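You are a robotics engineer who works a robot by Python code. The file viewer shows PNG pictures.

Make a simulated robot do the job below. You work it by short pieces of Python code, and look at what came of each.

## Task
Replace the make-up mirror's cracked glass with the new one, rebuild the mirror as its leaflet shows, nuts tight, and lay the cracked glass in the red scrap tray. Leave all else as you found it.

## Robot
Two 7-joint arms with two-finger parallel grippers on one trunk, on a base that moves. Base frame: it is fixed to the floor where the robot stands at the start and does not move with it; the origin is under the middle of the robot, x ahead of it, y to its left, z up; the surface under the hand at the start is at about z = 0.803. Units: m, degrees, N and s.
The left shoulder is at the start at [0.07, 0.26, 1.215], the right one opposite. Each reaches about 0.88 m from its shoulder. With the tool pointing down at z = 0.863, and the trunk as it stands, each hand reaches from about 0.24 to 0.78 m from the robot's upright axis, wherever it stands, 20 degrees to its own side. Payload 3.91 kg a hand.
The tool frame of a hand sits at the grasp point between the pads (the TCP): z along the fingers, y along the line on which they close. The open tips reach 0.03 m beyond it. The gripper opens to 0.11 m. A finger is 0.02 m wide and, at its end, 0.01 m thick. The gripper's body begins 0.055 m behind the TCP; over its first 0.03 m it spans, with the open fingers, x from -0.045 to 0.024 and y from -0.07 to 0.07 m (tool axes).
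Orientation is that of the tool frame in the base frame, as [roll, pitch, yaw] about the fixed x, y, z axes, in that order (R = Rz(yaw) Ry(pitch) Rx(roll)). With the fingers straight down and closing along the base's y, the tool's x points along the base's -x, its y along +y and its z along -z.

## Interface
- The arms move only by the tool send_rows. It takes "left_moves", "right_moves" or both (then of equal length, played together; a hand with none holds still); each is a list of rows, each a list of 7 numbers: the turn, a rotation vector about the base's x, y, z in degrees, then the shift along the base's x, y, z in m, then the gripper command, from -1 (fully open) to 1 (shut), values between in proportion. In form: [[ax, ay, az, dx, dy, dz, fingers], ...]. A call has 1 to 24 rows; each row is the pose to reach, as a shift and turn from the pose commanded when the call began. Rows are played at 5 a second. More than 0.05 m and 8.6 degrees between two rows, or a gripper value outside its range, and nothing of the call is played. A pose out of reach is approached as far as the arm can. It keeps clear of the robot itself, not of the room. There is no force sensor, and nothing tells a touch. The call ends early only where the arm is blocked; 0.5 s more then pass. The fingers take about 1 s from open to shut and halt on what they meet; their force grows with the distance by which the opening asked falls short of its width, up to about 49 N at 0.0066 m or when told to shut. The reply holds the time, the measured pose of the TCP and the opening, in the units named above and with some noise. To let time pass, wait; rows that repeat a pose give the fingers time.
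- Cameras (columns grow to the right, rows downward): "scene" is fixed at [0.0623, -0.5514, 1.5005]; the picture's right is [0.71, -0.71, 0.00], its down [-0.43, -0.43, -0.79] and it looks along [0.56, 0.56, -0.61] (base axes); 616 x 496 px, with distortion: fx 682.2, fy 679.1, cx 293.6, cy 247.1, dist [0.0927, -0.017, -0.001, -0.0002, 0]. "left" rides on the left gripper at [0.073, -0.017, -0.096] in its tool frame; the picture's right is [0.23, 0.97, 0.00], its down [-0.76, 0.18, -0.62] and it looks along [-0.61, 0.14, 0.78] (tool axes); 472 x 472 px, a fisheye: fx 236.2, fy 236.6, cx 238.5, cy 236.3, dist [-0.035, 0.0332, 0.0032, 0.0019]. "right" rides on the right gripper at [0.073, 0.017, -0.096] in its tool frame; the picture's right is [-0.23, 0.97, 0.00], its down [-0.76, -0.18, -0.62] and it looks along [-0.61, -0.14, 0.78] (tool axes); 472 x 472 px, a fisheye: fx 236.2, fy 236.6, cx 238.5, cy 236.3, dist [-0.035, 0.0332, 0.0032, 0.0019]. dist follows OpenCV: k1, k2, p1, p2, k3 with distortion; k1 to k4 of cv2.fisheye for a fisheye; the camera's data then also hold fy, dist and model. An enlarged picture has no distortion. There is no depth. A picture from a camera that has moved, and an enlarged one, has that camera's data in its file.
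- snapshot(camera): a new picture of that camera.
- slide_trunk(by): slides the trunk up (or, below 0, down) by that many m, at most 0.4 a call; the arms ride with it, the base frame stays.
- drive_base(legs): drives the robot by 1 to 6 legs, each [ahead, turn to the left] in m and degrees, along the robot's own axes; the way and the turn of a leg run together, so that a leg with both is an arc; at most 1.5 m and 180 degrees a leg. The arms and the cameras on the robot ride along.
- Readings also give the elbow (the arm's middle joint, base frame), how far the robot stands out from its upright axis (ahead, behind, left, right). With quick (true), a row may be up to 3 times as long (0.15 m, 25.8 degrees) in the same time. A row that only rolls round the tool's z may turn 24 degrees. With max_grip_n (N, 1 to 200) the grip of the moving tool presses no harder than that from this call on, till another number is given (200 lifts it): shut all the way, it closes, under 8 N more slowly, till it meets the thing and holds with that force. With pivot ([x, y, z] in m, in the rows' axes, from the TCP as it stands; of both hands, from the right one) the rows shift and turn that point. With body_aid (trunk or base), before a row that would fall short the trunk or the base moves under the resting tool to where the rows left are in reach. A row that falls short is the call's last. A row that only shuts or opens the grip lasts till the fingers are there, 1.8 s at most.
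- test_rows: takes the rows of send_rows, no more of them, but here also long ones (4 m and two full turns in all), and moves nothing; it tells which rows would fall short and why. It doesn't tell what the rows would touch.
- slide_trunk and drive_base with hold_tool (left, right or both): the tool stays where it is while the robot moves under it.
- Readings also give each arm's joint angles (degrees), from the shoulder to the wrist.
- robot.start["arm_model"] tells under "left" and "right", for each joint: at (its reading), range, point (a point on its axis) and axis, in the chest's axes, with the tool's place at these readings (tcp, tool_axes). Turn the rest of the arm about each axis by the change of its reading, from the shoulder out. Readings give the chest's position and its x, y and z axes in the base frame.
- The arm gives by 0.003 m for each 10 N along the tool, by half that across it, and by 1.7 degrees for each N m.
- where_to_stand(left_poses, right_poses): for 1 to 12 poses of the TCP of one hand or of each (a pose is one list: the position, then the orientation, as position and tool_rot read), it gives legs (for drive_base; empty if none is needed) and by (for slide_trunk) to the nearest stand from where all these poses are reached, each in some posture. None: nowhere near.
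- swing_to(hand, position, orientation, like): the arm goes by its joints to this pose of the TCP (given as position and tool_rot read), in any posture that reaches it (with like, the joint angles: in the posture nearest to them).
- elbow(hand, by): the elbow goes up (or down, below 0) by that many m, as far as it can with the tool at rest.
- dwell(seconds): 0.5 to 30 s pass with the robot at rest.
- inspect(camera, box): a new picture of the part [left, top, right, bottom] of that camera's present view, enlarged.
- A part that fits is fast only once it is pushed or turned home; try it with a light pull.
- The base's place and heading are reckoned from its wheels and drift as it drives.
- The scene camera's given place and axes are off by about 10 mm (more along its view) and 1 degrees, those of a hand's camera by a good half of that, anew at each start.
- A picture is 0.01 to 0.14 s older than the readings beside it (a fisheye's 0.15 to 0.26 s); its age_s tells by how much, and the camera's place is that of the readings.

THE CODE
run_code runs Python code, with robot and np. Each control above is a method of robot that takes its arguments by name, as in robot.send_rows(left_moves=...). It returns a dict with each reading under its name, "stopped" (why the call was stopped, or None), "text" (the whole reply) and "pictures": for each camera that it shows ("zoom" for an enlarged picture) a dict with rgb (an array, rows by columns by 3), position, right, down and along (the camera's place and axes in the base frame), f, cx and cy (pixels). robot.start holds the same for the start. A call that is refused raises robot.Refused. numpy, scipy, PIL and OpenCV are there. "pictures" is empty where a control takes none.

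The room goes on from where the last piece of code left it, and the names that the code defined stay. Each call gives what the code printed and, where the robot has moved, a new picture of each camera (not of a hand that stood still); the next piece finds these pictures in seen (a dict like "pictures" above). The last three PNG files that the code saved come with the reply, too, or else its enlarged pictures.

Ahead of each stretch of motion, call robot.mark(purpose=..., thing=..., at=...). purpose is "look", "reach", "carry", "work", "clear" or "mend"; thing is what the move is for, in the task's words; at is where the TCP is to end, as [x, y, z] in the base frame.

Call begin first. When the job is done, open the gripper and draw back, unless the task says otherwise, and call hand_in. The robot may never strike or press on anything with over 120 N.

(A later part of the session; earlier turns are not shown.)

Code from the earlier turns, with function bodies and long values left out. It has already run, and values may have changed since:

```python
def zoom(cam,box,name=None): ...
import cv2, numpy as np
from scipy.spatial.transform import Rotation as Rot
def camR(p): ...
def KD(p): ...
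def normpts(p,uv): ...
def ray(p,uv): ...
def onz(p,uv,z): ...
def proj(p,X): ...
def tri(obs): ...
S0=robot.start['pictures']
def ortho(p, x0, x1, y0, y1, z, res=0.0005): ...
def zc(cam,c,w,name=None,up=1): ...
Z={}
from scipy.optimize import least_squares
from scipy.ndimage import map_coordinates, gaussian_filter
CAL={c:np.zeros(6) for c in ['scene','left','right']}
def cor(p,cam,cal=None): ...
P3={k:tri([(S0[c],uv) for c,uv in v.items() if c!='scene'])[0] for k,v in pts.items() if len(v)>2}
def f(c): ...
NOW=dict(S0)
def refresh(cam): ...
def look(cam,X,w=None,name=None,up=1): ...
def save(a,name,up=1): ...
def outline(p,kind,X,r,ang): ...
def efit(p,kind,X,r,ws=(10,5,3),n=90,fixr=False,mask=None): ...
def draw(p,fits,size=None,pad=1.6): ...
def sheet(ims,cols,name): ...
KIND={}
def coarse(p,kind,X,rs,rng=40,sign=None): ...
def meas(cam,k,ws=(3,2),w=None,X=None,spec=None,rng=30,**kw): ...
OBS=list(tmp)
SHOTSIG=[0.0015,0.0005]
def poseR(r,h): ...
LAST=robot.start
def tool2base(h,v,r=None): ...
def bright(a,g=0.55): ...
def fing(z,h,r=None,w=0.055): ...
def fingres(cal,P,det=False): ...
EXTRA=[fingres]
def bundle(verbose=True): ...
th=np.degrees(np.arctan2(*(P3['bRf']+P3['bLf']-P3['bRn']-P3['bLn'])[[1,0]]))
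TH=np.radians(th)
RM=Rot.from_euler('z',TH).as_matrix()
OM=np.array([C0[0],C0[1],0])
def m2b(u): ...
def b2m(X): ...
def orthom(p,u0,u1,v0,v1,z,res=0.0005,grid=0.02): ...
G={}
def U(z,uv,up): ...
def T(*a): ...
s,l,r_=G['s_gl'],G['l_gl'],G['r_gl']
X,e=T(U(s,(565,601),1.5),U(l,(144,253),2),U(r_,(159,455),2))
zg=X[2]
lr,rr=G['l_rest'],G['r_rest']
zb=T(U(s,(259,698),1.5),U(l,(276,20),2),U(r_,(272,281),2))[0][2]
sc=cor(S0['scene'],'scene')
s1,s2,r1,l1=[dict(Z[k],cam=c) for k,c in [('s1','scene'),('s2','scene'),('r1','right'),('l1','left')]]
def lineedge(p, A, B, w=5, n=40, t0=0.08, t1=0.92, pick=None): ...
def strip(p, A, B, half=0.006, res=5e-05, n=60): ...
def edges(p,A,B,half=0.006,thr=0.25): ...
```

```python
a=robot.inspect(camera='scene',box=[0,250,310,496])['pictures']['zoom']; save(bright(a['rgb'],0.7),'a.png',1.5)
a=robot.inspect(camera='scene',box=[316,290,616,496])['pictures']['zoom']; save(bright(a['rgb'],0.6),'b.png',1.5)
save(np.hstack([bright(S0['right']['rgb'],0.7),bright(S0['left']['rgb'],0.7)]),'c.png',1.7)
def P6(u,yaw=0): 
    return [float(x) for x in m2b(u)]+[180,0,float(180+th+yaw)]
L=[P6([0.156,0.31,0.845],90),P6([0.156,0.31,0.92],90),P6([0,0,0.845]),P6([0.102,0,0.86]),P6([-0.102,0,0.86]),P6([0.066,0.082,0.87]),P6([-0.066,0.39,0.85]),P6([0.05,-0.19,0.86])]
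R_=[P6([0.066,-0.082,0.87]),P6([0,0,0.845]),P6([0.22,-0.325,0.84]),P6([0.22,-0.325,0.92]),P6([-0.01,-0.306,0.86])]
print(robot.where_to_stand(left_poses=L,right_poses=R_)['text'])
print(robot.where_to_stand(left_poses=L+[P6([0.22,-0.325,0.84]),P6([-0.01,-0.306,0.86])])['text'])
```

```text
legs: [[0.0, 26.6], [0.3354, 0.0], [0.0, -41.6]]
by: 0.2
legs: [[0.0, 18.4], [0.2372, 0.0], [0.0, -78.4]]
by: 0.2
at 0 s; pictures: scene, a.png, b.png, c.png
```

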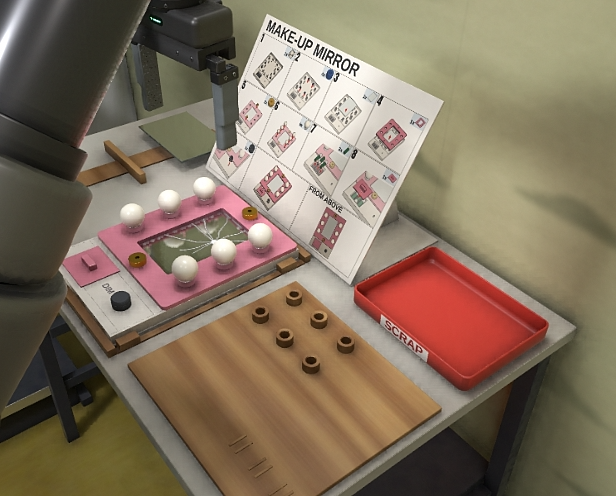

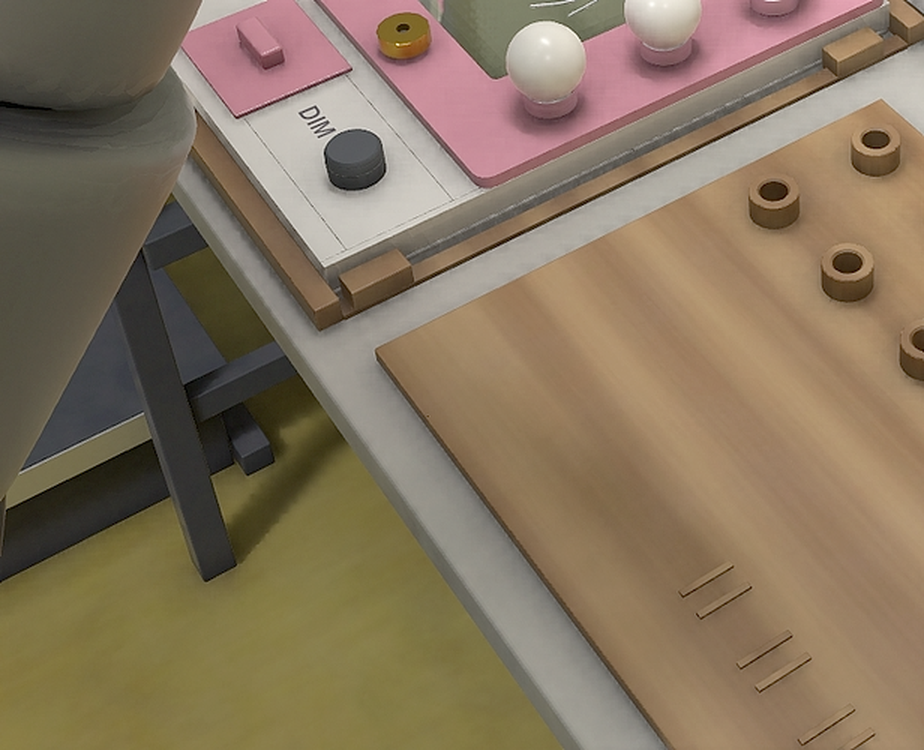

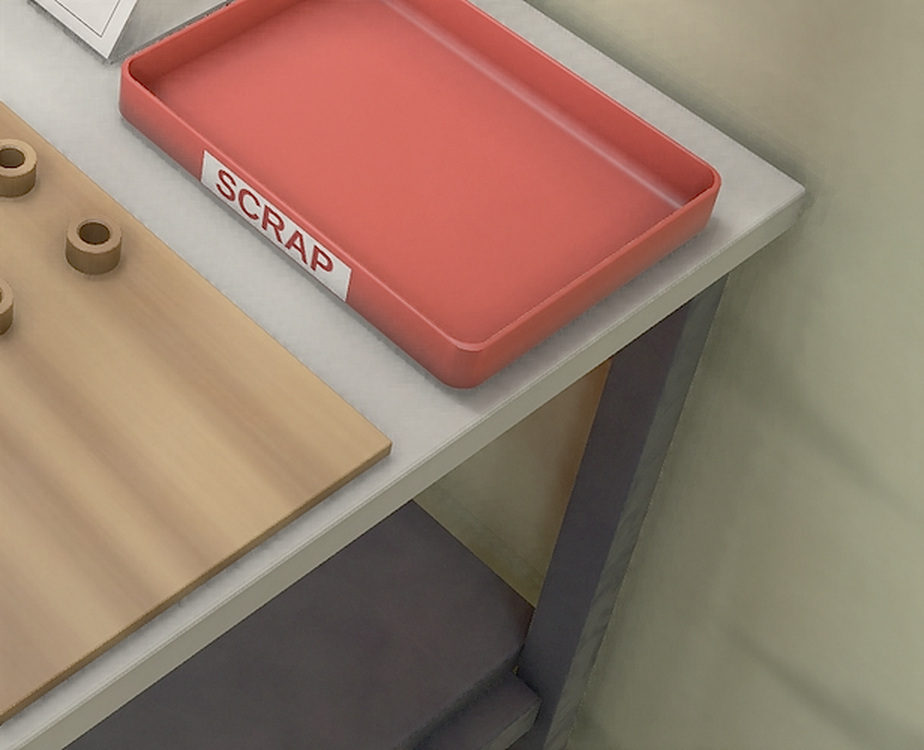

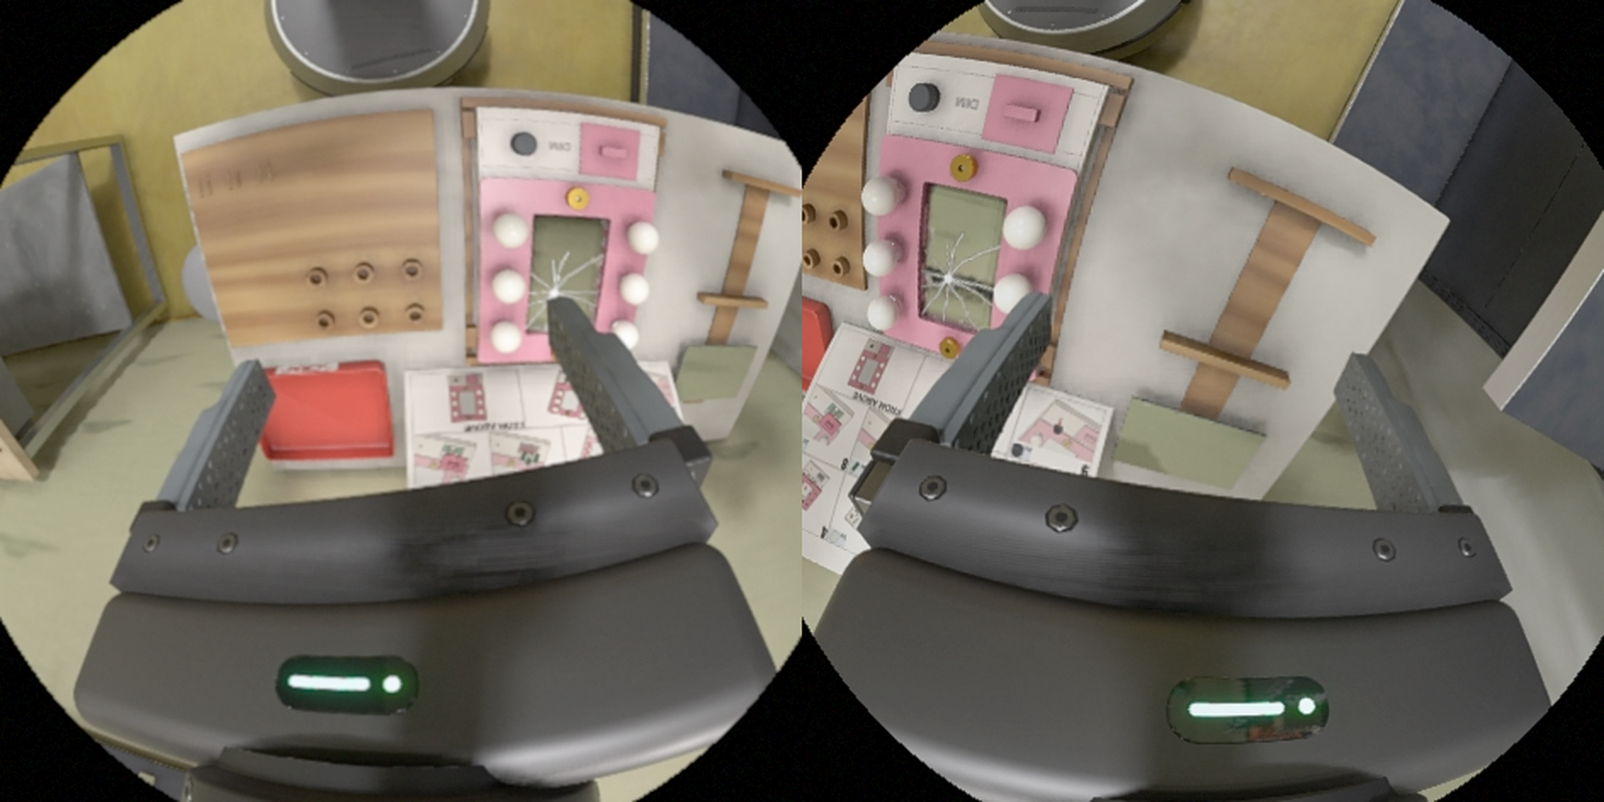

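```python
sc=cor(S0['scene'],'scene')
for uv in [(72,440),(100,400),(150,490),(120,430),(10,490),(85,403)]: print(uv,onz(sc,uv,0),b2m(onz(sc,uv,0)))
rc=cor(S0['right'],'right'); lc=cor(S0['left'],'left')
print('base front',T((rc,(220,47)),(lc,(165,25))))
for z in (0,.1,.2,.3): print(z,[onz(rc,uv,z) for uv in [(222,46),(222,56),(158,5),(287,5)]])
print('table edge',onz(rc,(222,52),0.803),b2m(onz(rc,(222,52),0.803)),b2m(onz(rc,(103,80),0.803)),b2m(onz(lc,(381,129),0.803)))
for z in (0.15,.3,.45): print('dark',z,b2m(onz(sc,(450,455),z)),b2m(onz(sc,(488,490),z)))
AM=robot.start['arm_model']
def fk(h,q,all=False):
    m=AM[h]; R=np.eye(3); t=np.zeros(3); pts_=[];ax=[]
    for i in range(7):
        a=np.array(m['axis'][i]);a=a/np.linalg.norm(a);p=np.array(m['point'][i]); pts_.append(R@p+t); ax.append(R@a)
        Ri=Rot.from_rotvec(a*np.radians(q[i]-m['at'][i])).as_matrix()
        t=R@(p-Ri@p)+t; R=R@Ri
    X=R@np.array(m['tcp'])+t; Rt=R@np.array(m['tool_axes']).T
    return (X,Rt,np.array(pts_),np.array(ax)) if all else (X,Rt)
def ik(h,X,Rt,q0,it=60,marg=3):
    rg=np.array(AM[h]['range']); lo=rg[:,0]+marg;hi=rg[:,1]-marg; q=np.clip(np.array(q0,float),lo,hi)
    for _ in range(it):
        x,R,P,A=fk(h,q,True); e=np.r_[X-x,0.3*Rot.from_matrix(Rt@R.T).as_rotvec()]
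        if np.linalg.norm(e)<2e-4: break
        J=np.r_[np.cross(A,x-P).T,0.3*A.T]; free=np.ones(7)
        for _2 in range(3):
            Jf=J*free; dq=Jf.T@np.linalg.solve(Jf@Jf.T+1e-4*np.eye(6),e)
            bad=((q<=lo)&(dq<0))|((q>=hi)&(dq>0))
            if not bad.any(): break
            free[bad]=0
        dq=np.degrees(dq); dq*=min(1,15/max(1e-9,np.abs(dq).max())); q=np.clip(q+dq,lo,hi)
    return q,np.linalg.norm(e),P[3]
def Rdown(yaw): return Rot.from_euler('xyz',[180,0,180+yaw],degrees=True).as_matrix()
def reach(h,Xb,yaw,base=(0,0,0),tz=1.2146,q0=None):
    Rb=Rot.from_euler('z',base[2],degrees=True).as_matrix()
    return ik(h,Rb.T@(Xb-[base[0],base[1],tz]),Rb.T@Rdown(yaw),q0 if q0 is not None else AM[h]['at'])
tests=[('left','bLf',[.066,.082,.87],0),('left','bLn',[-.066,.082,.87],0),('left','nutF',[.102,0,.86],0),('left','nutN',[-.102,0,.86],0),('left','new+',[.156,.31,.845],90),('left','new-',[.156,.31,.845],-90),('left','gl',[0,0,.845],0),('left','rest',[-.066,.39,.85],0),('left','h4',[.05,-.19,.87],0),('left','h2',[-.01,-.248,.87],0),
('right','bRf',[.066,-.082,.87],0),('right','bLf',[.066,.082,.87],0),('right','gl',[0,0,.845],0),('right','tray+',[.22,-.325,.84],90),('right','tray-',[.22,-.325,.84],-90),('right','h3',[-.01,-.306,.87],0),('right','nutN',[-.102,0,.86],0),('right','nutF',[.102,0,.86],0)]
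for base,tz in [((0,0,0),1.2146),((0.1,0,0),1.2146),((0.12,0,-9),1.2146)]:
    print(base,tz)
    for h,n,u,y in tests:
        q,e,el=reach(h,m2b(u),th+y,base,tz); print('  ',h,n,round(e,4),q.round(0),el.round(2))
```

```text
(72, 440) [0.4585 0.5973 0.    ] [-0.1897  0.4246  0.    ]
(100, 400) [0.5791 0.6558 0.    ] [-0.0798  0.5012  0.    ]
(150, 490) [0.509  0.3379 0.    ] [-0.0991  0.1763  0.    ]
(120, 430) [0.5594 0.5346 0.    ] [-0.0802  0.3785  0.    ]
(10, 490) [0.2838 0.5796 0.    ] [-0.3594  0.3796  0.    ]
(85, 403) [0.5459 0.6761 0.    ] [-0.1158  0.5161  0.    ]
base front (array([-0.3754, -0.2825, -0.2025]), [0.007, 0.007])
0 [array([ 0.1852, -0.0514,  0.    ]), array([ 0.2378, -0.0643,  0.    ]), array([-0.1388, -0.2995,  0.    ]), array([0.0283, 0.3083, 0.    ])]
0.1 [array([ 0.2007, -0.0479,  0.1   ]), array([ 0.2492, -0.0598,  0.1   ]), array([-0.0979, -0.2765,  0.1   ]), array([0.0562, 0.2834, 0.1   ])]
0.2 [array([ 0.2162, -0.0444,  0.2   ]), array([ 0.2605, -0.0553,  0.2   ]), array([-0.0569, -0.2535,  0.2   ]), array([0.084 , 0.2586, 0.2   ])]
0.3 [array([ 0.2317, -0.0409,  0.3   ]), array([ 0.2718, -0.0508,  0.3   ]), array([-0.0159, -0.2304,  0.3   ]), array([0.1118, 0.2338, 0.3   ])]
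table edge [ 0.3211 -0.0262  0.803 ] [-0.2274 -0.2128  0.803 ] [-0.2228 -0.459   0.803 ] [-0.2239  0.4593  0.803 ]
dark 0.15 [ 0.4557 -0.2489  0.15  ] [ 0.4559 -0.3568  0.15  ]
dark 0.3 [ 0.3601 -0.3077  0.3   ] [ 0.3603 -0.4035  0.3   ]
dark 0.45 [ 0.2645 -0.3664  0.45  ] [ 0.2647 -0.4502  0.45  ]
(0, 0, 0) 1.2146
   left bLf 0.1616 [-63. 144.  38. 102. -37.  10. 145.] [0.36 0.47 0.12]
   left bLn 0.0909 [-63. 144.  36. 114. -40.   4. 152.] [0.36 0.47 0.12]
   left nutF 0.2274 [-63. 144.  37. 100. -28.  13. 143.] [0.36 0.46 0.13]
   left nutN 0.1266 [-63. 144.  40. 124. -39.  -0. 160.] [0.36 0.47 0.12]
   left new+ 0.2896 [-63. 144.  27.  56. -49.  45. 169.] [0.36 0.47 0.12]
   left new- 0.1954 [-63. 144.  26.  79. -34.  21.  39.] [0.36 0.48 0.12]
   left gl 0.1763 [-63. 144.  39. 113. -35.   5. 152.] [0.36 0.47 0.12]
   left rest 0.0531 [-63. 144.   0.  83. -15.  25. 131.] [0.36 0.48 0.11]
   left h4 0.3037 [-63. 144.  45. 112. -27.  10. 152.] [0.36 0.46 0.13]
   left h2 0.3189 [-63. 144.  49. 130. -28.  -5. 169.] [0.36 0.46 0.13]
   right bRf 0.0344 [  99.  -20. -144.   55.  -38.   35. -169.] [ 0.42 -0.11  0.03]
   right bLf 0.1376 [  96.  -20. -132.   53.  -38.   25. -169.] [ 0.42 -0.11  0.02]
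   right gl 0.0659 [  95.  -20. -130.   60.  -45.   21. -169.] [ 0.42 -0.11  0.01]
   right tray+ 0.4065 [  94.   -7. -144.  129.  -81.  -56. -169.] [ 0.44 -0.2  -0.  ]
   right tray- 0.0466 [  85.   -3. -144.   23.  -50.   46. -123.] [ 0.43 -0.2  -0.09]
   right h3 0.0131 [ 109.    6. -144.  101.  -37.   10. -169.] [ 0.43 -0.28  0.1 ]
   right nutN 0.039 [  90.  -20. -110.   69.  -67.    5. -169.] [ 0.42 -0.1  -0.01]
   right nutF 0.0958 [  96.  -20. -144.   48.  -32.   35. -169.] [ 0.42 -0.11  0.01]
(0.1, 0, 0) 1.2146
   left bLf 0.114 [-63. 144.  38. 112. -39.   6. 151.] [0.36 0.47 0.12]
   left bLn 0.0639 [-63. 144.  34. 128. -40.  -4. 160.] [0.36 0.47 0.12]
   left nutF 0.1782 [-63. 144.  42. 113. -37.   6. 154.] [0.36 0.47 0.12]
   left nutN 0.1134 [-63. 144.  39. 137. -41.  -8. 169.] [0.36 0.47 0.12]
   left new+ 0.2477 [-63. 144.  25.  59. -54.  48. 169.] [0.36 0.47 0.12]
   left new- 0.1246 [-63. 144.  19.  85. -27.  20.  43.] [0.36 0.47 0.12]
   left gl 0.1454 [-63. 144.  39. 124. -37.  -1. 159.] [0.36 0.47 0.12]
   left rest 0.0022 [-63. 139.  -1.  92. -17.  18. 127.] [0.34 0.51 0.1 ]
   left h4 0.2765 [-63. 144.  57. 123. -42.  10. 169.] [0.36 0.46 0.13]
   left h2 0.3035 [-63. 144.  49. 137. -30.  -7. 169.] [0.36 0.46 0.13]
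   right bRf 0.0002 [ 101.  -18. -133.   71.  -48.   24. -167.] [ 0.42 -0.12  0.05]
   right bLf 0.0994 [  94.  -20. -118.   63.  -53.   13. -169.] [ 0.42 -0.11  0.01]
   right gl 0.0305 [  89.  -20. -113.   69.  -64.    6. -169.] [ 0.42 -0.1  -0.02]
   right tray+ 0.3477 [  98.  -14. -144.  139.  -81.  -65. -169.] [ 0.43 -0.15  0.02]
   right tray- 0.0001 [  93.   10. -132.   59.  -55.   23. -116.] [ 0.45 -0.3  -0.  ]
   right h3 0.0 [ 105.   14. -133.  120.  -49.   -5. -162.] [ 0.44 -0.33  0.08]
   right nutN 0.0271 [  80.  -20.  -97.   80.  -81.   -9. -161.] [ 0.41 -0.1  -0.06]
   right nutF 0.0542 [  97.  -20. -132.   61.  -45.   24. -169.] [ 0.42 -0.11  0.02]
(0.12, 0, -9) 1.2146
   left bLf 0.0486 [-63. 144.  30. 114. -39.   4. 158.] [0.36 0.47 0.12]
   left bLn 0.0222 [-63. 144.  25. 134. -37. -13. 169.] [0.36 0.47 0.12]
   left nutF 0.1104 [-63. 144.  36. 115. -38.   4. 161.] [0.36 0.47 0.12]
   left nutN 0.0815 [-63. 144.  26. 140. -32. -16. 169.] [0.36 0.47 0.12]
   left new+ 0.2048 [-63. 130.  28.  61. -59.  36. 169.] [0.28 0.57 0.08]
   left new- 0.0616 [-63. 144.   3.  84. -17.  24.  50.] [0.36 0.48 0.11]
   left gl 0.0929 [-63. 144.  33. 128. -37.  -5. 169.] [0.36 0.47 0.12]
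   left rest 0.0 [-50. 110.   7.  99. -44.   7. 112.] [0.19 0.61 0.06]
   left h4 0.2162 [-63. 144.  47. 126. -36.   1. 169.] [0.36 0.46 0.13]
   left h2 0.2545 [-63. 144.  46. 132. -32.  -2. 169.] [0.36 0.46 0.13]
   right bRf 0.0355 [ 100.  -20. -124.   75.  -51.   16. -169.] [ 0.41 -0.11  0.04]
   right bLf 0.1464 [  92.  -20. -110.   73.  -54.    4. -169.] [ 0.42 -0.1   0.  ]
   right gl 0.0763 [  86.  -20. -106.   78.  -66.   -3. -169.] [ 0.41 -0.1  -0.03]
   right tray+ 0.3473 [  98.  -20. -144.  135.  -81.  -62. -169.] [ 0.42 -0.11  0.03]
   right tray- 0.0 [  91.   -4. -133.   48.  -56.   28. -120.] [ 0.45 -0.21 -0.02]
   right h3 0.0 [ 105.    4. -131.  115.  -48.   -1. -165.] [ 0.44 -0.26  0.08]
   right nutN 0.0717 [  75.  -20.  -93.   85.  -81.  -14. -167.] [ 0.4  -0.1  -0.09]
   right nutF 0.1013 [  97.  -20. -122.   70.  -47.   13. -169.] [ 0.42 -0.11  0.03]
at 0 s; pictures: none, as the robot has not moved
```

```python
import time
def rotv(a,q):
    a=np.array(a)/np.linalg.norm(a); return Rot.from_rotvec(np.radians(q)[:,None]*a[None]).as_matrix()
def fkN(h,Q):
    m=AM[h];n=len(Q);R=np.tile(np.eye(3),(n,1,1));t=np.zeros((n,3));P=[];A=[]
    for i in range(7):
        a=np.array(m['axis'][i]);a/=np.linalg.norm(a);p=np.array(m['point'][i]);P.append(R@p+t);A.append(R@a)
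        Ri=rotv(a,Q[:,i]-m['at'][i]); t=np.einsum('nij,nj->ni',R,p-Ri@p)+t; R=R@Ri
    return R@np.array(m['tcp'])+t,R@np.array(m['tool_axes']).T,np.stack(P,1),np.stack(A,1)
def ikdown(h,X,Q,it=40):
    # position + tool down, 6 joints, no limits
    Q=Q.copy()
    for _ in range(it):
        x,R,P,A=fkN(h,Q); z=R[:,:,2]; e=np.c_[X-x,0.3*np.cross(z,[0,0,-1.])[:,:2]]
        J=np.concatenate([np.cross(A,x[:,None]-P),0.3*A[:,:,:2]],2).transpose(0,2,1); J[:,:,6]=0
        dq=np.degrees(np.einsum('nji,nj->ni',J,np.linalg.solve(J@J.transpose(0,2,1)+2e-4*np.eye(5),e[...,None])[...,0]))
        dq*=np.minimum(1,20/np.maximum(1e-9,np.abs(dq).max(1)))[:,None]; Q+=dq
    x,R,P,A=fkN(h,Q)
    return Q,np.linalg.norm(X-x,axis=1)+np.abs(R[:,2,2]+1)**.5*.1,P[:,3],R
rs=np.random.default_rng(0)
def best(h,Xc,n=40):
    Xc=np.atleast_2d(Xc); rg=np.array(AM[h]['range']); sg=1 if h=='left' else -1
    Q=np.c_[rs.uniform(30,150,n),rs.uniform(-15,80,n),-rs.uniform(20,140,n),rs.uniform(30,120,n),rs.uniform(-80,80,n),rs.uniform(-60,60,n),np.zeros(n)]
    Q2=Q.copy(); Q2[:,2]*=-1; Q=np.r_[Q,Q2]; m=len(Q)
    Qs,e,el,R=ikdown(h,np.repeat(Xc,m,0),np.tile(Q,(len(Xc),1)))
    Qs=(Qs+180)%360-180
    mg=np.minimum(Qs-rg[:,0],rg[:,1]-Qs)[:,:6].min(1); mg[e>0.002]=-99
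    mg=mg.reshape(-1,m); j=mg.argmax(1); i=np.arange(len(Xc))
    return mg[i,j],Qs.reshape(-1,m,7)[i,j],el.reshape(-1,m,3)[i,j]
t0=time.time()
xs=np.arange(0.25,0.76,0.05); ys=np.arange(-0.25,0.51,0.075)
for tz in (1.115,1.215,1.315,1.415):
    Xc=np.array([[x,y,0.86-tz] for x in xs for y in ys]); mg,Q,el=best('left',Xc,20)
    print(tz,'ys',ys)
    for x,row in zip(xs,mg.reshape(len(xs),-1)): print('  %.2f'%x,' '.join('%4d'%a for a in row))
print(time.time()-t0)
print(best('left',[[0.5,0.1,-0.35],[0.55,0.3,-0.35]]),best('right',[[0.5,-0.1,-0.35],[0.55,-0.3,-0.35]]))
```

```text
1.115 ys [-0.25  -0.175 -0.1   -0.025  0.05   0.125  0.2    0.275  0.35   0.425  0.5  ]
  0.25  -17  -10   -1    6    0  -10  -17  -18  -13   -5    4
  0.30  -15   -7    2   11    7   -2   -8   -8   -5    1   11
  0.35  -15   -5    5   15   15    6    1    0    3    9   19
  0.40  -17   -5    6   16   23   16   11   10   13   15   24
  0.45  -20   -6    7   17   21   19   16   14   13   15   22
  0.50  -21   -9    5   16   19   17   15   13   12   15   23
  0.55  -99  -13    0   14   17   16   14   12   11   15   22
  0.60  -99  -14   -5    8   16   16   15   13   11   19   15
  0.65  -99  -99   -5    0   12   14   14   13   15   11   12
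  0.70  -99  -99  -99  -99    8    7   10   11    7   12   18
  0.75  -99  -99  -99  -99  -99  -99   18   17   16  -99  -99
1.215 ys [-0.25  -0.175 -0.1   -0.025  0.05   0.125  0.2    0.275  0.35   0.425  0.5  ]
  0.25  -10  -10   -1    6    7    0   -6   -7   -4    2   12
  0.30  -13   -7    2    9   14    5    1    0    2    9   18
  0.35  -17   -5    5   13   20   14    9    8   10   17   25
  0.40  -19   -4    6   16   23   19   19   18   17   17   24
  0.45  -18   -6    6   16   25   22   17   21   17   17   24
  0.50  -21  -10    4   15   23   23   18   23   17   17   25
  0.55  -99  -10   -1   13   22   24   21   23   17   17   23
  0.60  -99  -99   -3    6   19   21   23   22   19   20   22
  0.65  -99  -99  -99    3   10   21   21   21   20   19   20
  0.70  -99  -99  -99  -99    8   16   21   22   22   23  -99
  0.75  -99  -99  -99  -99  -99  -99  -99  -99  -99  -99  -99
1.315 ys [-0.25  -0.175 -0.1   -0.025  0.05   0.125  0.2    0.275  0.35   0.425  0.5  ]
  0.25   -7    3    0    8   12   13    8    7   10   16   24
  0.30   -9    1    3   10   19   17   15   14   16   22   30
  0.35  -11    0    5   13   21   20   19   18   21   26   30
  0.40  -14   -3    6   13   23   22   21   20   20   23   28
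  0.45  -20   -5    5   14   24   24   23   22   22   22   28
  0.50  -99   -7    2   14   24   26   25   25   24   24   24
  0.55  -99  -99    0   10   21   25   26   27   27   26   26
  0.60  -99  -99  -99    6   15   24   24   25   26   27   26
  0.65  -99  -99  -99  -99   11   18   23   26   28   31   26
  0.70  -99  -99  -99  -99  -99  -99   19   23   14  -99  -99
  0.75  -99  -99  -99  -99  -99  -99  -99  -99  -99  -99  -99
1.415 ys [-0.25  -0.175 -0.1   -0.025  0.05   0.125  0.2    0.275  0.35   0.425  0.5  ]
  0.25   -9    4   14   16   20   20   24   26   28   32   40
  0.30  -11    0   11   17   23   21   25   26   34   38   44
  0.35  -17    0    7   17   24   25   24   26   32   38   39
  0.40  -99   -3    6   16   25   28   27   27   31   37   36
  0.45  -99   -8    4   15   25   27   30   30   31   35   34
  0.50  -99  -99    1   12   22   27   29   32   33   34   34
  0.55  -99  -99  -99    7   18   25   28   31   31   33   33
  0.60  -99  -99  -99  -99   12   20   28   30   32   36   20
  0.65  -99  -99  -99  -99  -99  -99   16   22    8  -99  -99
  0.70  -99  -99  -99  -99  -99  -99  -99  -99  -99  -99  -99
  0.75  -99  -99  -99  -99  -99  -99  -99  -99  -99  -99  -99
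6.493664979934692
(array([25.0223, 22.5852]), array([[  97.7067,    9.4997, -121.636 ,   97.6575,  -58.9777,    3.6951,    0.    ],
       [  97.1422,   33.3404, -122.4047,   91.2815,  -61.4148,    5.3625,    0.    ]]), array([[0.4461, 0.2965, 0.0347],
       [0.3997, 0.4462, 0.0248]])) (array([24.3984, 23.246 ]), array([[  97.3647,    9.6385, -121.0297,   97.5294,  -59.6016,    3.4894,    0.    ],
       [  97.8022,   32.9583, -123.754 ,   91.4417,  -60.3824,    5.8324,    0.    ]]), array([[ 0.4462, -0.2975,  0.0326],
       [ 0.4005, -0.4446,  0.028 ]]))
at 0 s; pictures: none, as the robot has not moved
```

```python
from scipy.interpolate import RegularGridInterpolator
W=np.array([[.066,.082,.87],[-.066,.082,.87],[-.066,-.082,.87],[.066,-.082,.87],[.102,0,.862],[-.102,0,.862],[-.102,0,.93],[-.066,.388,.855],[.156,.31,.85],[.156,.31,.91],[.205,-.32,.835],[.205,-.32,.90],[-.01,-.306,.86],[.05,-.306,.86],[-.09,-.19,.84]])
def score(bu,bv,hd,tz,n=8):
    Rb=Rot.from_euler('z',hd,degrees=True).as_matrix()
    Xc=(W-[bu,bv,tz])@Rb
    mg,Q,el=best('left',Xc,n)
    return mg,Q,el
t0=time.time(); out=[]
for tz in (1.215,1.3):
  for bu in (-0.55,-0.52,-0.49):
    for bv in (-0.24,-0.19,-0.14):
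      for hd in (-20,-30,-40):
        mg,Q,el=score(bu,bv,hd,tz,5); out.append((round(mg.min(),1),round(np.sort(mg)[1],1),bu,bv,hd,tz,int(mg.argmin())))
for o in sorted(out,reverse=True)[:20]: print(o)
print(time.time()-t0,b2m([0,0,0]))
```

```text
(np.float64(6.4), np.float64(15.9), -0.55, -0.24, -30, 1.3, 6)
(np.float64(3.8), np.float64(13.1), -0.55, -0.24, -40, 1.3, 6)
(np.float64(2.3), np.float64(7.7), -0.55, -0.19, -40, 1.3, 6)
(np.float64(2.1), np.float64(11.6), -0.52, -0.24, -30, 1.3, 6)
(np.float64(1.2), np.float64(11.8), -0.49, -0.24, -20, 1.3, 6)
(np.float64(0.4), np.float64(8.8), -0.55, -0.14, -40, 1.3, 6)
(np.float64(0.1), np.float64(10.8), -0.52, -0.19, -30, 1.3, 6)
(np.float64(-0.8), np.float64(0.7), -0.52, -0.24, -40, 1.3, 6)
(np.float64(-2.2), np.float64(5.0), -0.52, -0.24, -20, 1.215, 6)
(np.float64(-2.5), np.float64(1.3), -0.49, -0.14, -30, 1.3, 6)
(np.float64(-3.2), np.float64(-2.0), -0.49, -0.24, -30, 1.3, 6)
(np.float64(-3.5), np.float64(4.3), -0.55, -0.24, -30, 1.215, 6)
(np.float64(-4.0), np.float64(5.8), -0.49, -0.24, -40, 1.3, 6)
(np.float64(-4.3), np.float64(6.0), -0.52, -0.14, -40, 1.3, 6)
(np.float64(-4.4), np.float64(6.8), -0.49, -0.19, -30, 1.3, 6)
(np.float64(-4.4), np.float64(3.5), -0.55, -0.19, -30, 1.215, 6)
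(np.float64(-5.3), np.float64(-4.8), -0.49, -0.19, -20, 1.215, 6)
(np.float64(-5.6), np.float64(-0.6), -0.49, -0.24, -20, 1.215, 6)
(np.float64(-5.8), np.float64(-0.9), -0.52, -0.24, -30, 1.215, 6)
(np.float64(-6.0), np.float64(0.3), -0.55, -0.19, -40, 1.215, 6)
4.915480136871338 [-0.5487 -0.2374  0.    ]
at 0 s; pictures: none, as the robot has not moved
```

```python
W[6,2]=0.90
for tz in (1.26,1.3,1.34,1.38):
    for hd in (-22,-26,-30,-34):
        mg,Q,el=score(-0.5487,-0.2374,hd,tz,10); print(tz,hd,mg.round(0))
mg,Q,el=score(-0.5487,-0.2374,-28,1.32,15); print(Q.round(0)); print(el.round(2))
```

```text
1.26 -22 [ 19.  21.  21.  22.  20.  15.  10.  34.  26.  21. -99.  20.  17.  18.  13.]
1.26 -26 [22. 20. 18. 22. 23. 12.  7. 47. 28. 23. 23. 25. 20. 25. 24.]
1.26 -30 [20. 20. 15. 20. 24. 10.  6. 43. 25. 20. 25. 19. 13. 16. 14.]
1.26 -34 [20. 19. 13. 18. 17.  8.  3. 44. 26. 19. 28. 14.  7.  8. 18.]
1.3 -22 [ 11.  19.  11.  14.  14.   9.   4.  43.  14.  26. -99. -99.  23.  21.  24.]
1.3 -26 [ 25.  26.  18.  20.  24.  18.  12.  48.  21.  26. -99.  21.  17.  15.  25.]
1.3 -30 [23. 25. 21. 27. 26. 16. 10. 33. 30. 26. 25. 27. 26. 27. 24.]
1.3 -34 [28. 24. 18. 26. 27. 15.  9. 45. 30. 26. 29. 23. 17. 17. 20.]
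1.34 -22 [ 19.  32.  17.  21.  22.  25.  20.  47. -99.  27. -99. -99.  24.  26.  19.]
1.34 -26 [ 26.  31.  26.  28.  28.  24.  18.  58. -99.  28. -99.  10.  27.  27.  25.]
1.34 -30 [ 30.  30.  22.  22.  26.  22.  16.  34. -99.  28. -99.  26.  17.  18.  19.]
1.34 -34 [35. 29. 24. 25. 30. 21. 15. 44.  8. 26. 17. 28. 19. 21. 28.]
1.38 -22 [ 26.  34.  20.  21.  22.  28.  22.  51. -99. -99. -99. -99.  23.  23.  20.]
1.38 -26 [ 28.  37.  20.  19.  22.  30.  24.  46. -99.  13. -99. -99.  15.  20.  17.]
1.38 -30 [ 36.  35.  33.  32.  35.  29.  22.  27. -99.  21. -99.  14.  26.  26.  30.]
1.38 -34 [ 32.  35.  30.  31.  24.  27.  21.  44. -99.  25. -99.  26.  20.  21.  30.]
[[  77.   72. -113.   90.  -54.   -4.    0.]
 [  42.   83.  -82.  116.  -55.  -21.    0.]
 [  78.   56. -118.  119.  -58.  -24.    0.]
 [  82.   52. -118.   93.  -56.   -7.    0.]
 [  80.   59. -117.   83.  -54.   -1.    0.]
 [  56.   72.  -98.  124.  -60.  -30.    0.]
 [  70.   74. -107.  130.  -64.  -27.    0.]
 [  20.   94.  -92.   72.  -20.   20.    0.]
 [  38.   47.   46.   19.   11.  -76.    0.]
 [  42.   45.   41.   28.   42.  -86.    0.]
 [  73.    2. -179.   18.   -0.   55.    0.]
 [  55.    3.    2.   32.  -17.  -88.    0.]
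 [  83.   21. -121.   89.  -56.   -6.    0.]
 [  81.   21. -117.   75.  -59.   -1.    0.]
 [  76.   36. -120.  113.  -57.  -25.    0.]]
[[ 0.21  0.61 -0.04]
 [ 0.12  0.63 -0.05]
 [ 0.29  0.56 -0.06]
 [ 0.32  0.54 -0.05]
 [ 0.28  0.57 -0.05]
 [ 0.19  0.61 -0.09]
 [ 0.19  0.61 -0.05]
 [ 0.07  0.64 -0.01]
 [ 0.24  0.55 -0.18]
 [ 0.26  0.54 -0.17]
 [ 0.42  0.27 -0.14]
 [ 0.4   0.28 -0.19]
 [ 0.43  0.37 -0.06]
 [ 0.43  0.37 -0.07]
 [ 0.38  0.46 -0.09]]
at 0 s; pictures: none, as the robot has not moved
```

```python
def gw(w): return float(np.clip(1-2*w/0.11,-1,1))
CMD={h:dict(p=np.array(robot.start[h+'_position'],float),R=poseR(robot.start,h),w=0.11) for h in ('left','right')}
def yawof(R): # yaw of a down-pointing tool, 0 = camera toward -x
    return np.degrees(np.arctan2(-R[1,0],-R[0,0]))
def plan(h,wps,ease=True):
    # wps: dicts p (base), dyaw (total turn about z from start, deg), w (opening), v (m per row on the way to it), b (blend radius)
    c=CMD[h]; K=[np.r_[c['p'],0,c['w']]]; V=[];B=[0]
    for w in wps:
        K.append(np.r_[w.get('p',K[-1][:3]),w.get('dyaw',K[-1][3]),w.get('w',K[-1][4])]); V.append(w.get('v',0.045)); B.append(w.get('b',0))
    B[-1]=0; D=[K[0]];DV=[]
    def seg(a,b,v,n=30):
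        for t in np.linspace(0,1,n+1)[1:]: D.append(a+(b-a)*t); DV.append(v)
    cur=K[0]
    for i in range(1,len(K)):
        if B[i]>0:
            l0=np.linalg.norm((K[i]-K[i-1])[:3]); l1=np.linalg.norm((K[i+1]-K[i])[:3])
            a=K[i]+(K[i-1]-K[i])*min(.5,B[i]/max(l0,1e-9)); b=K[i]+(K[i+1]-K[i])*min(.5,B[i]/max(l1,1e-9))
            seg(cur,a,V[i-1])
            for t in np.linspace(0,1,21)[1:]: D.append((1-t)**2*a+2*t*(1-t)*K[i]+t*t*b); DV.append(V[i-1]*(1-t)+V[i]*t)
            cur=b
        else: seg(cur,K[i],V[i-1]); cur=K[i]
    D=np.array(D); d=np.diff(D,axis=0)
    dt=np.max([np.linalg.norm(d[:,:3],axis=1)/np.array(DV),np.abs(d[:,3])/8.3,np.abs(d[:,4])/0.022],0)+1e-9
    s=np.r_[0,np.cumsum(dt)]; L=s[-1]
    n=max(1,int(np.ceil(L+(0.9 if ease and L>1.2 else -1e-6))))
    st=np.ones(n)
    if ease and n>2: st[0]=0.6; st[-1]=0.5
    tt=np.cumsum(st)/st.sum()*L
    return np.array([np.interp(tt,s,D[:,j]) for j in range(5)]).T
def torows(h,Pth,y0=0):
    p0=CMD[h]['p']
    return [[0,0,float(r[3]-y0),*[float(x) for x in r[:3]-p0],gw(r[4])] for r in Pth]
SHOT=[0]
def took(r):
    global LAST
    LAST=r; SHOT[0]+=1
    for c,p in r['pictures'].items(): NOW[c]=p
def status(r,h='left'):
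    e=np.array(r[h+'_position'])-CMD[h]['p']; er=np.degrees(Rot.from_matrix(poseR(r,h)@CMD[h]['R'].T).as_rotvec())
    print('t',r['time_s'],'stop',r['stopped'],'m',b2m(r[h+'_position']),'err mm',(e*1e3).round(1),er.round(1),'w',r[h+'_gripper_width'],'q',r[h+'_joint angles'],'tz',r['chest position'][2])
def play(h,Pth,verbose=True,**kw):
    y0=0; n=len(Pth); k=int(np.ceil(n/24)); 
    for ch in np.array_split(Pth,k):
        r=robot.send_rows(**{h+'_moves':torows(h,ch,y0)},**kw); took(r)
        if r['stopped']:
            print('STOPPED',r['text']); CMD[h].update(p=np.array(r[h+'_position'],float),R=poseR(r,h),w=ch[-1,4]); raise RuntimeError('stopped')
        CMD[h]['R']=Rot.from_euler('z',ch[-1,3]-y0,degrees=True).as_matrix()@CMD[h]['R']; CMD[h]['p']=ch[-1,:3].copy(); CMD[h]['w']=ch[-1,4]; y0=ch[-1,3]
    if verbose: status(r,h)
    return r
def test(h,Pth):
    idx=np.unique(np.linspace(0,len(Pth)-1,min(24,len(Pth))).round().astype(int))
    print(robot.test_rows(**{h+'_moves':torows(h,Pth[idx])})['text'])
for uv in [(95,185),(70,85),(20,280)]: print(onz(rc,uv,0),onz(rc,uv,0.8))
Pth=plan('right',[dict(p=[0.41,-0.27,1.08],b=0.1,dyaw=-25),dict(p=[0.33,-0.38,0.93],dyaw=-40)])
print(Pth); test('right',Pth)
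```

```text
[ 0.7142 -1.0872  0.    ] [ 0.5049 -0.407   0.8   ]
[ 0.045  -0.9463  0.    ] [ 0.2571 -0.3549  0.8   ]
[ 1.4324 -3.1625  0.    ] [ 0.7709 -1.1755  0.8   ]
[[  0.4515  -0.0494   1.1641  -2.3554   0.11  ]
 [  0.4443  -0.0876   1.1495  -6.281    0.11  ]
 [  0.4371  -0.1259   1.1349 -10.2067   0.11  ]
 [  0.4299  -0.1641   1.1203 -14.1323   0.11  ]
 [  0.4223  -0.2019   1.1049 -18.0477   0.11  ]
 [  0.4125  -0.2375   1.0859 -21.8898   0.11  ]
 [  0.4006  -0.27     1.0629 -25.5861   0.11  ]
 [  0.3867  -0.2988   1.0364 -29.0729   0.11  ]
 [  0.371   -0.3235   1.007  -32.302    0.11  ]
 [  0.3546  -0.3461   0.9762 -35.3819   0.11  ]
 [  0.3382  -0.3687   0.9454 -38.4606   0.11  ]
 [  0.33    -0.38     0.93   -40.       0.11  ]]
every row is in reach
at 0 s; pictures: scene
```

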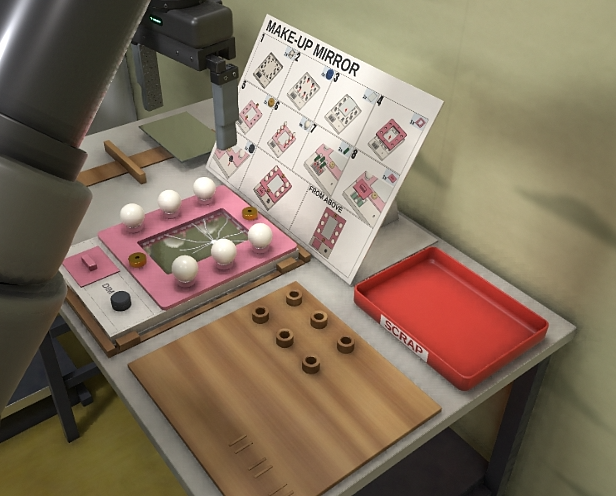

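```python
robot.mark(purpose='clear',thing='right hand out of the way of the make-up mirror',at=[0.33,-0.38,0.93])
r=play('right',Pth); print(r['text'])
robot.mark(purpose='reach',thing='make-up mirror',at=[0.634,-0.024,1.085])
r=robot.drive_base(legs=[[0,-40]]); took(r); print(r['text'])
```

```text
t 3.0 stop None m [-0.1644 -0.561   0.9301] err mm [-1.4  0.   0.1] [-0.1 -0.2 -0.1] w 0.1099 q [114.7, 62.8, -130.0, 141.3, -70.3, -6.7, -156.6] tz 1.215
time_s: 3.0
left_position: [0.5006, 0.3894, 1.0846]
left_tool_rot: [179.9, 0.0, -180.0]
left_gripper_width: 0.1102
left_joint angles: [-38.6, 142.9, 28.0, 106.8, -55.0, 30.1, 147.2]
left_elbow: [0.2838, 0.4765, 1.4416]
right_position: [0.3286, -0.38, 0.9301]
right_tool_rot: [-179.9, 0.1, 139.9]
right_gripper_width: 0.1099
right_joint angles: [114.7, 62.8, -130.0, 141.3, -70.3, -6.7, -156.6]
right_elbow: [0.254, -0.5867, 1.2763]
right joints allow a turn about the tool's z of: [330.0, -10.0]
trunk travel left (down, up): [-0.725, 0.215]
robot x, y, heading: [-0.0025, -0.006, -0.2]
stands out: [0.553, 0.284, 0.56, 0.659]
chest position: [-0.0003, 0.001, 1.215]
chest axes: [[1.0, 0.0, -0.0001], [0.0, 1.0, -0.0003], [0.0001, 0.0003, 1.0]]
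time_s: 5.4
left_position: [0.6335, -0.0204, 1.0839]
left_tool_rot: [-180.0, 0.0, 140.2]
left_gripper_width: 0.1102
left_joint angles: [-38.6, 143.0, 28.0, 106.8, -55.0, 30.1, 147.2]
left_elbow: [0.5249, 0.1841, 1.4408]
right_position: [0.0111, -0.5034, 0.9293]
right_tool_rot: [-179.9, 0.2, 100.3]
right_gripper_width: 0.1099
right_joint angles: [114.6, 62.7, -129.9, 141.3, -70.3, -6.7, -156.6]
right_elbow: [-0.1803, -0.6117, 1.2769]
trunk travel left (down, up): [-0.725, 0.215]
robot x, y, heading: [0.0031, 0.0004, -39.5]
stands out: [0.553, 0.284, 0.56, 0.659]
chest position: [0.0002, 0.0012, 1.215]
chest axes: [[0.7687, -0.6396, -0.0002], [0.6396, 0.7687, -0.0007], [0.0006, 0.0004, 1.0]]
at 5 s; pictures: scene, right, left
```

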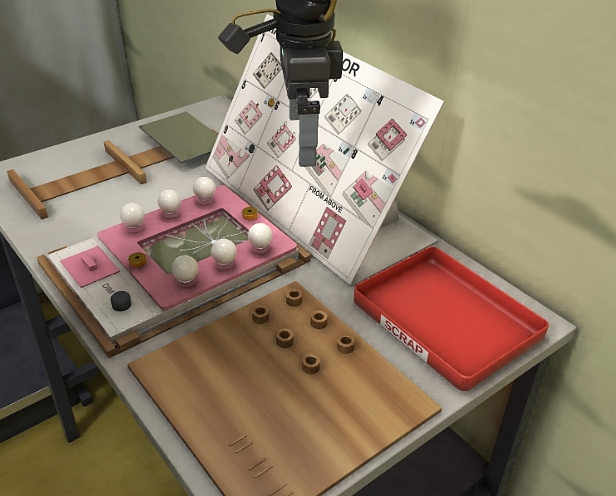

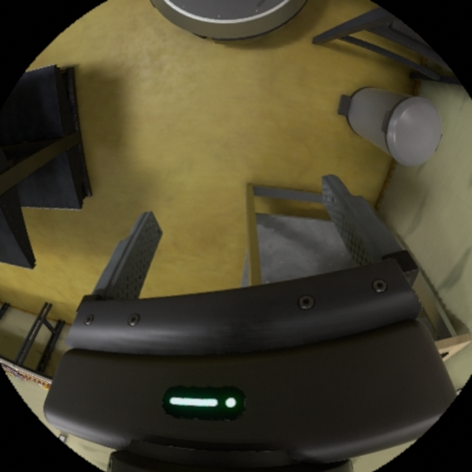

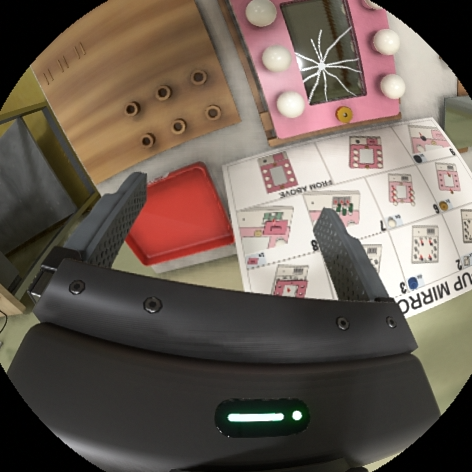

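```python
for h in ('left','right'): CMD[h].update(p=np.array(r[h+'_position'],float),R=poseR(r,h))
R1=r
for o in OBS: o['old']=True
TO=np.zeros(3)   # old frame -> present frame: x,y,yaw
def oldT(t): return Rot.from_euler('z',t[2]).as_matrix(),np.array([t[0],t[1],0])
def cor(p,cam,cal=None):
    c=CAL[cam] if cal is None else cal
    R=camR(p); q=dict(p); R2=R@Rot.from_rotvec(c[:3]).as_matrix(); o=np.array(p['position'])+R@c[3:]
    if cam=='scene' or p.get('old'):
        A,b=oldT(TO); R2=A@R2; o=A@o+b
    q['position']=o; q['right'],q['down'],q['along']=R2.T
    return q
def bundle(verbose=True):
    global TO
    ks=sorted({o['k'] for o in OBS})+['fing']; shots=sorted({o['shot'] for o in OBS if o['cam']!='scene'}); cams=['scene','left','right']
    def un(x):
        cal={c:x[6*i:6*i+6] for i,c in enumerate(cams)}; cal['T']=x[18:21]; n=21
        sh={s:x[n+6*i:n+6*i+6] for i,s in enumerate(shots)}; n+=6*len(shots)
        P={k:x[n+3*i:n+3*i+3] for i,k in enumerate(ks)}
        return cal,sh,P
    for o in OBS:
        if 'n' not in o:
            n=np.r_[normpts(o['p'],o['uv'])[0],1]; o['n']=n/np.linalg.norm(n); o['R']=camR(o['p']); o['o']=np.array(o['p']['position'])
    N=np.array([o['n'] for o in OBS]);RR=np.array([o['R'] for o in OBS]);OO=np.array([o['o'] for o in OBS]);SG=np.array([o.get('sig',0.00015) for o in OBS])
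    OLD=np.array([bool(o.get('old')) or o['cam']=='scene' for o in OBS])
    def res(x,det=False):
        cal,sh,P=un(x)
        C=np.array([cal[o['cam']]+sh.get(o['shot'],0) for o in OBS]); X=np.array([P[o['k']] for o in OBS])
        A,b=oldT(cal['T']); X[OLD]=(X[OLD]-b)@A
        v=Rot.from_rotvec(C[:,:3]).inv().apply(np.einsum('nji,nj->ni',RR,X-OO)-C[:,3:])
        e=v-N*np.sum(v*N,1,keepdims=True)
        if det: return e
        r=[(e/SG[:,None]).ravel(),cal['T']/[0.005,0.005,0.02]]
        for c in cams:
            s=1 if c=='scene' else .55
            r+= [cal[c][:3]/(0.012*s),cal[c][3:]/(0.008*s)]
        for s in shots: r+=[sh[s][:3]/SHOTSIG[0],sh[s][3:]/SHOTSIG[1]]
        for g in ['b','h','nut']:
            zs=np.array([P[k][2] for k in ks if k.startswith(g) and len(k)<=4])
            if len(zs): r.append((zs-zs.mean())/0.0001)
        for k in ks: r.append((P[k]-P3[k])/0.1)
        for fn in EXTRA: r.append(np.atleast_1d(fn(cal,P)))
        return np.concatenate(r)
    x0=np.concatenate([CAL[c] for c in cams]+[TO]+[np.zeros(6)]*len(shots)+[P3[k] for k in ks])
    o=least_squares(res,x0,x_scale=1e-3,loss='soft_l1',f_scale=3)
    cal,sh,P=un(o.x); TO=cal.pop('T').copy(); CAL.update(cal); P3.update(P)
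    cov=np.linalg.inv(o.jac.T@o.jac); sd=un(np.sqrt(np.diag(cov)))
    setframe()
    if verbose:
        for c in cams: print(c,np.degrees(cal[c][:3]).round(2),(cal[c][3:]*1e3).round(1),'sd',np.degrees(sd[0][c][:3]).round(2),(sd[0][c][3:]*1e3).round(1))
        print('TO',TO[:2]*1e3,np.degrees(TO[2]),'frame',OM,th)
        for k in ['bRf','bLn','h3','nutN','nutF','fing']: print(k,P[k],(sd[2][k]*1e3).round(1))
        e=np.linalg.norm(res(o.x,True),axis=1)*1e3
        print('rms mm',np.sqrt(np.mean(np.square(e))).round(3),[(ob['shot'],ob['k'],float(round(a,2))) for a,ob in zip(e,OBS) if a>0.4])
        print('shots',{s:(np.degrees(sh[s][:3]).round(2).tolist(),(sh[s][3:]*1e3).round(1).tolist()) for s in shots})
    return sh
def setframe():
    global th,TH,RM,OM
    th=np.degrees(np.arctan2(*(P3['bRf']+P3['bLf']-P3['bRn']-P3['bLn'])[[1,0]])); C0=np.mean([P3[k] for k in ['bRf','bRm','bRn','bLf','bLm','bLn']],0)
    TH=np.radians(th); RM=Rot.from_euler('z',TH).as_matrix(); OM=np.array([C0[0],C0[1],0])
def addshot(cam,keys,name='a.png',mininl=55,rng=30):
    ims=[]
    for k in keys:
        c=proj(cor(NOW[cam],cam),P3[k]); 
        if not(15<c[0]<457 and 15<c[1]<457): continue
        d=np.linalg.norm(P3[k]-NOW[cam]['position']); w=max(79,236*KIND[k][1]*3.2/d) if cam!='scene' else None
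        ob,im=meas(cam,k,w=w,rng=rng)
        if ob is None: continue
        good=ob['inl']>=mininl and abs(ob['r']/KIND[k][1]-1)<0.06
        print(k,ob['inl'],round(ob['r'],5),((ob['X']-P3[k])*1e3).round(1),'' if good else 'REJECT')
        ims.append(im)
        if good: ob['shot']=cam+str(SHOT[0]); OBS.append(ob)
    if ims: sheet(ims,6,name)
addshot('left',list(k for k in KIND if k!='crack'))
bundle()
a=robot.inspect(camera='left',box=[365,160,445,240])['pictures']['zoom']; save(np.rot90(a['rgb'],2).copy(),'b.png',2)
```

```text
h1 24 -0.01898 [-19.8 -52.8   6.3] REJECT
scene [-0.75  1.29  0.52] [2.4 7.4 3.5] sd [0.08 0.11 0.08] [1.5 1.3 2.6]
left [0.06 0.26 0.86] [2.1 1.  1.9] sd [0.13 0.11 0.1 ] [0.4 0.6 1.1]
right [ 0.24 -0.26 -0.28] [ 1.7 -0.8 -2.4] sd [0.16 0.13 0.09] [0.4 0.6 1.1]
TO [-0.0001  0.    ] 7.6211539862840895e-06 frame [0.5791 0.1482 0.    ] -9.039192169034441
bRf [0.6315 0.057  0.8565] [ 5.1 12.3  1.3]
bLn [0.5268 0.2394 0.8564] [ 6.6 10.5  1.3]
h3 [ 0.5213 -0.1521  0.8213] [ 5.7 10.5  1.4]
nutN [0.4785 0.1643 0.8407] [5.8 9.8 1.4]
nutF [0.6797 0.1322 0.8407] [ 5.6 13.1  1.4]
fing [0.0096 0.0558 0.03  ] [0.1 0.4 0.7]
rms mm 0.07 []
shots {'left0': ([0.01, 0.01, 0.04], [0.1, -0.1, -0.2]), 'right0': ([0.02, -0.01, -0.01], [0.1, -0.1, 0.0])}
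at 5 s; pictures: a.png, b.png
```

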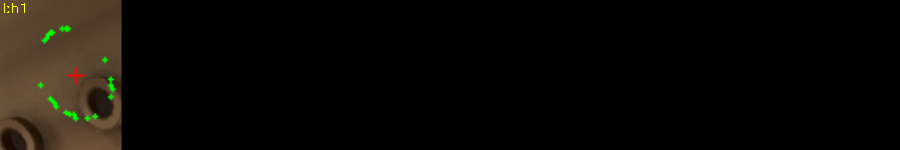

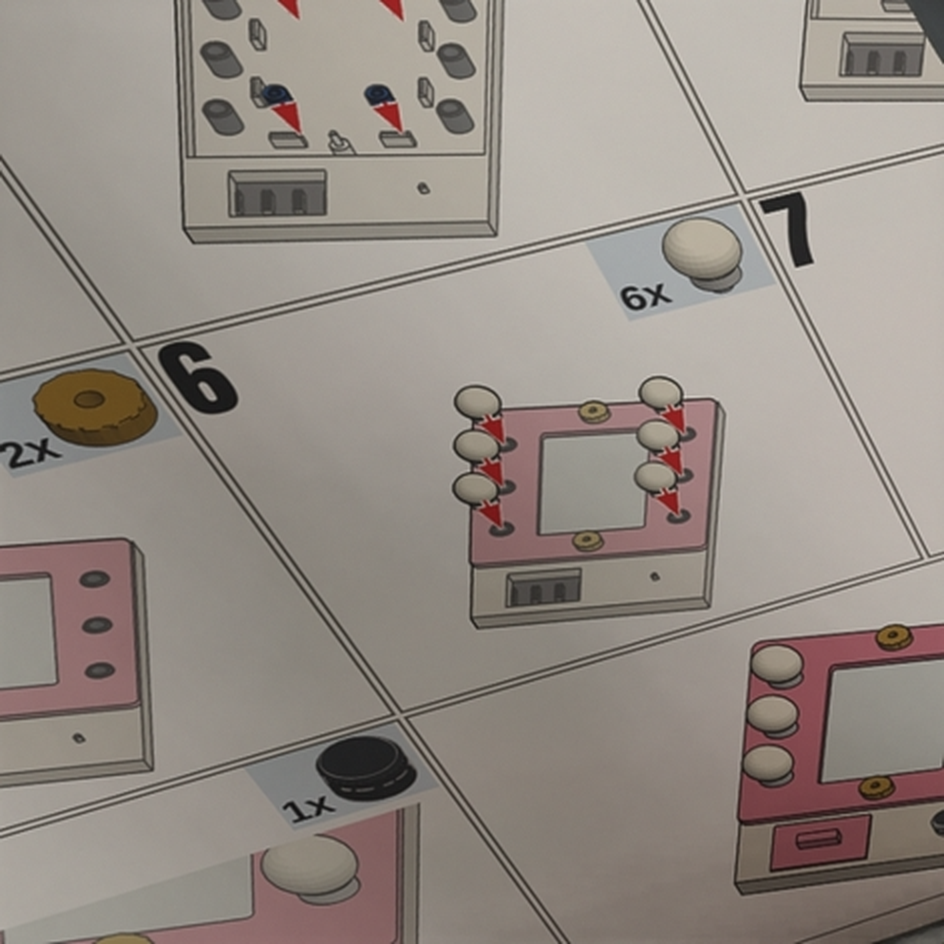

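```python
FRESH={}
def cur(cam):
    if FRESH.get(cam)!=SHOT[0]: refresh(cam); FRESH[cam]=SHOT[0]
    return NOW[cam]
_look=look
def look(cam,X,w=None,name=None,up=1):
    cur(cam); return _look(cam,X,w,name,up)
_addshot=addshot
def addshot(cam,*a,**k):
    cur(cam); return _addshot(cam,*a,**k)
addshot('left',list(k for k in KIND if k!='crack'),rng=40)
bundle();
```

```text
bRm 86 0.01883 [2.8 6.7 1.1] 
bRf 88 0.01881 [2.5 7.2 1.5] 
bLm 90 0.01878 [0.7 4.8 3.3] 
h1 86 0.00675 [4.  6.6 0. ] 
h2 89 0.00674 [4.6 6.5 0.1] 
h3 80 0.00679 [5.  6.4 0.1] 
h4 90 0.00676 [4.1 7.2 0. ] 
h5 73 0.00676 [4.7 7.1 0.1] 
h6 79 0.00684 [5.2 7.1 0.1] 
bLf 90 0.01876 [0.2 5.7 3.7] 
nutF 79 0.00332 [2.2 8.1 0.2] 
scene [-0.73  1.3   0.51] [2.3 7.7 3.2] sd [0.07 0.1  0.08] [1.5 1.2 2.4]
left [0.07 0.24 0.84] [2.1 1.1 1.9] sd [0.11 0.1  0.09] [0.3 0.5 1.1]
right [ 0.23 -0.27 -0.28] [ 1.7 -0.8 -2.5] sd [0.15 0.13 0.09] [0.4 0.6 1.1]
TO [3.0195 0.623 ] 0.620109275877576 frame [0.5807 0.1551 0.    ] -8.386099356966907
bRf [0.634  0.0644 0.8564] [0.9 0.7 1.2]
bLn [0.5274 0.2458 0.8564] [1.  0.9 1.2]
h3 [ 0.526  -0.1459  0.8212] [1.  0.8 1.3]
nutN [0.4798 0.1701 0.8406] [1.  0.9 1.3]
nutF [0.6815 0.1402 0.8407] [1.  0.8 1.3]
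fing [0.0097 0.0558 0.03  ] [0.1 0.4 0.7]
rms mm 0.072 []
shots {'left0': ([-0.01, 0.03, 0.05], [0.1, -0.1, -0.2]), 'left2': ([0.03, -0.02, -0.01], [-0.0, -0.0, -0.0]), 'right0': ([0.02, -0.0, -0.01], [0.1, -0.0, 0.0])}
at 5 s; pictures: a.png
```

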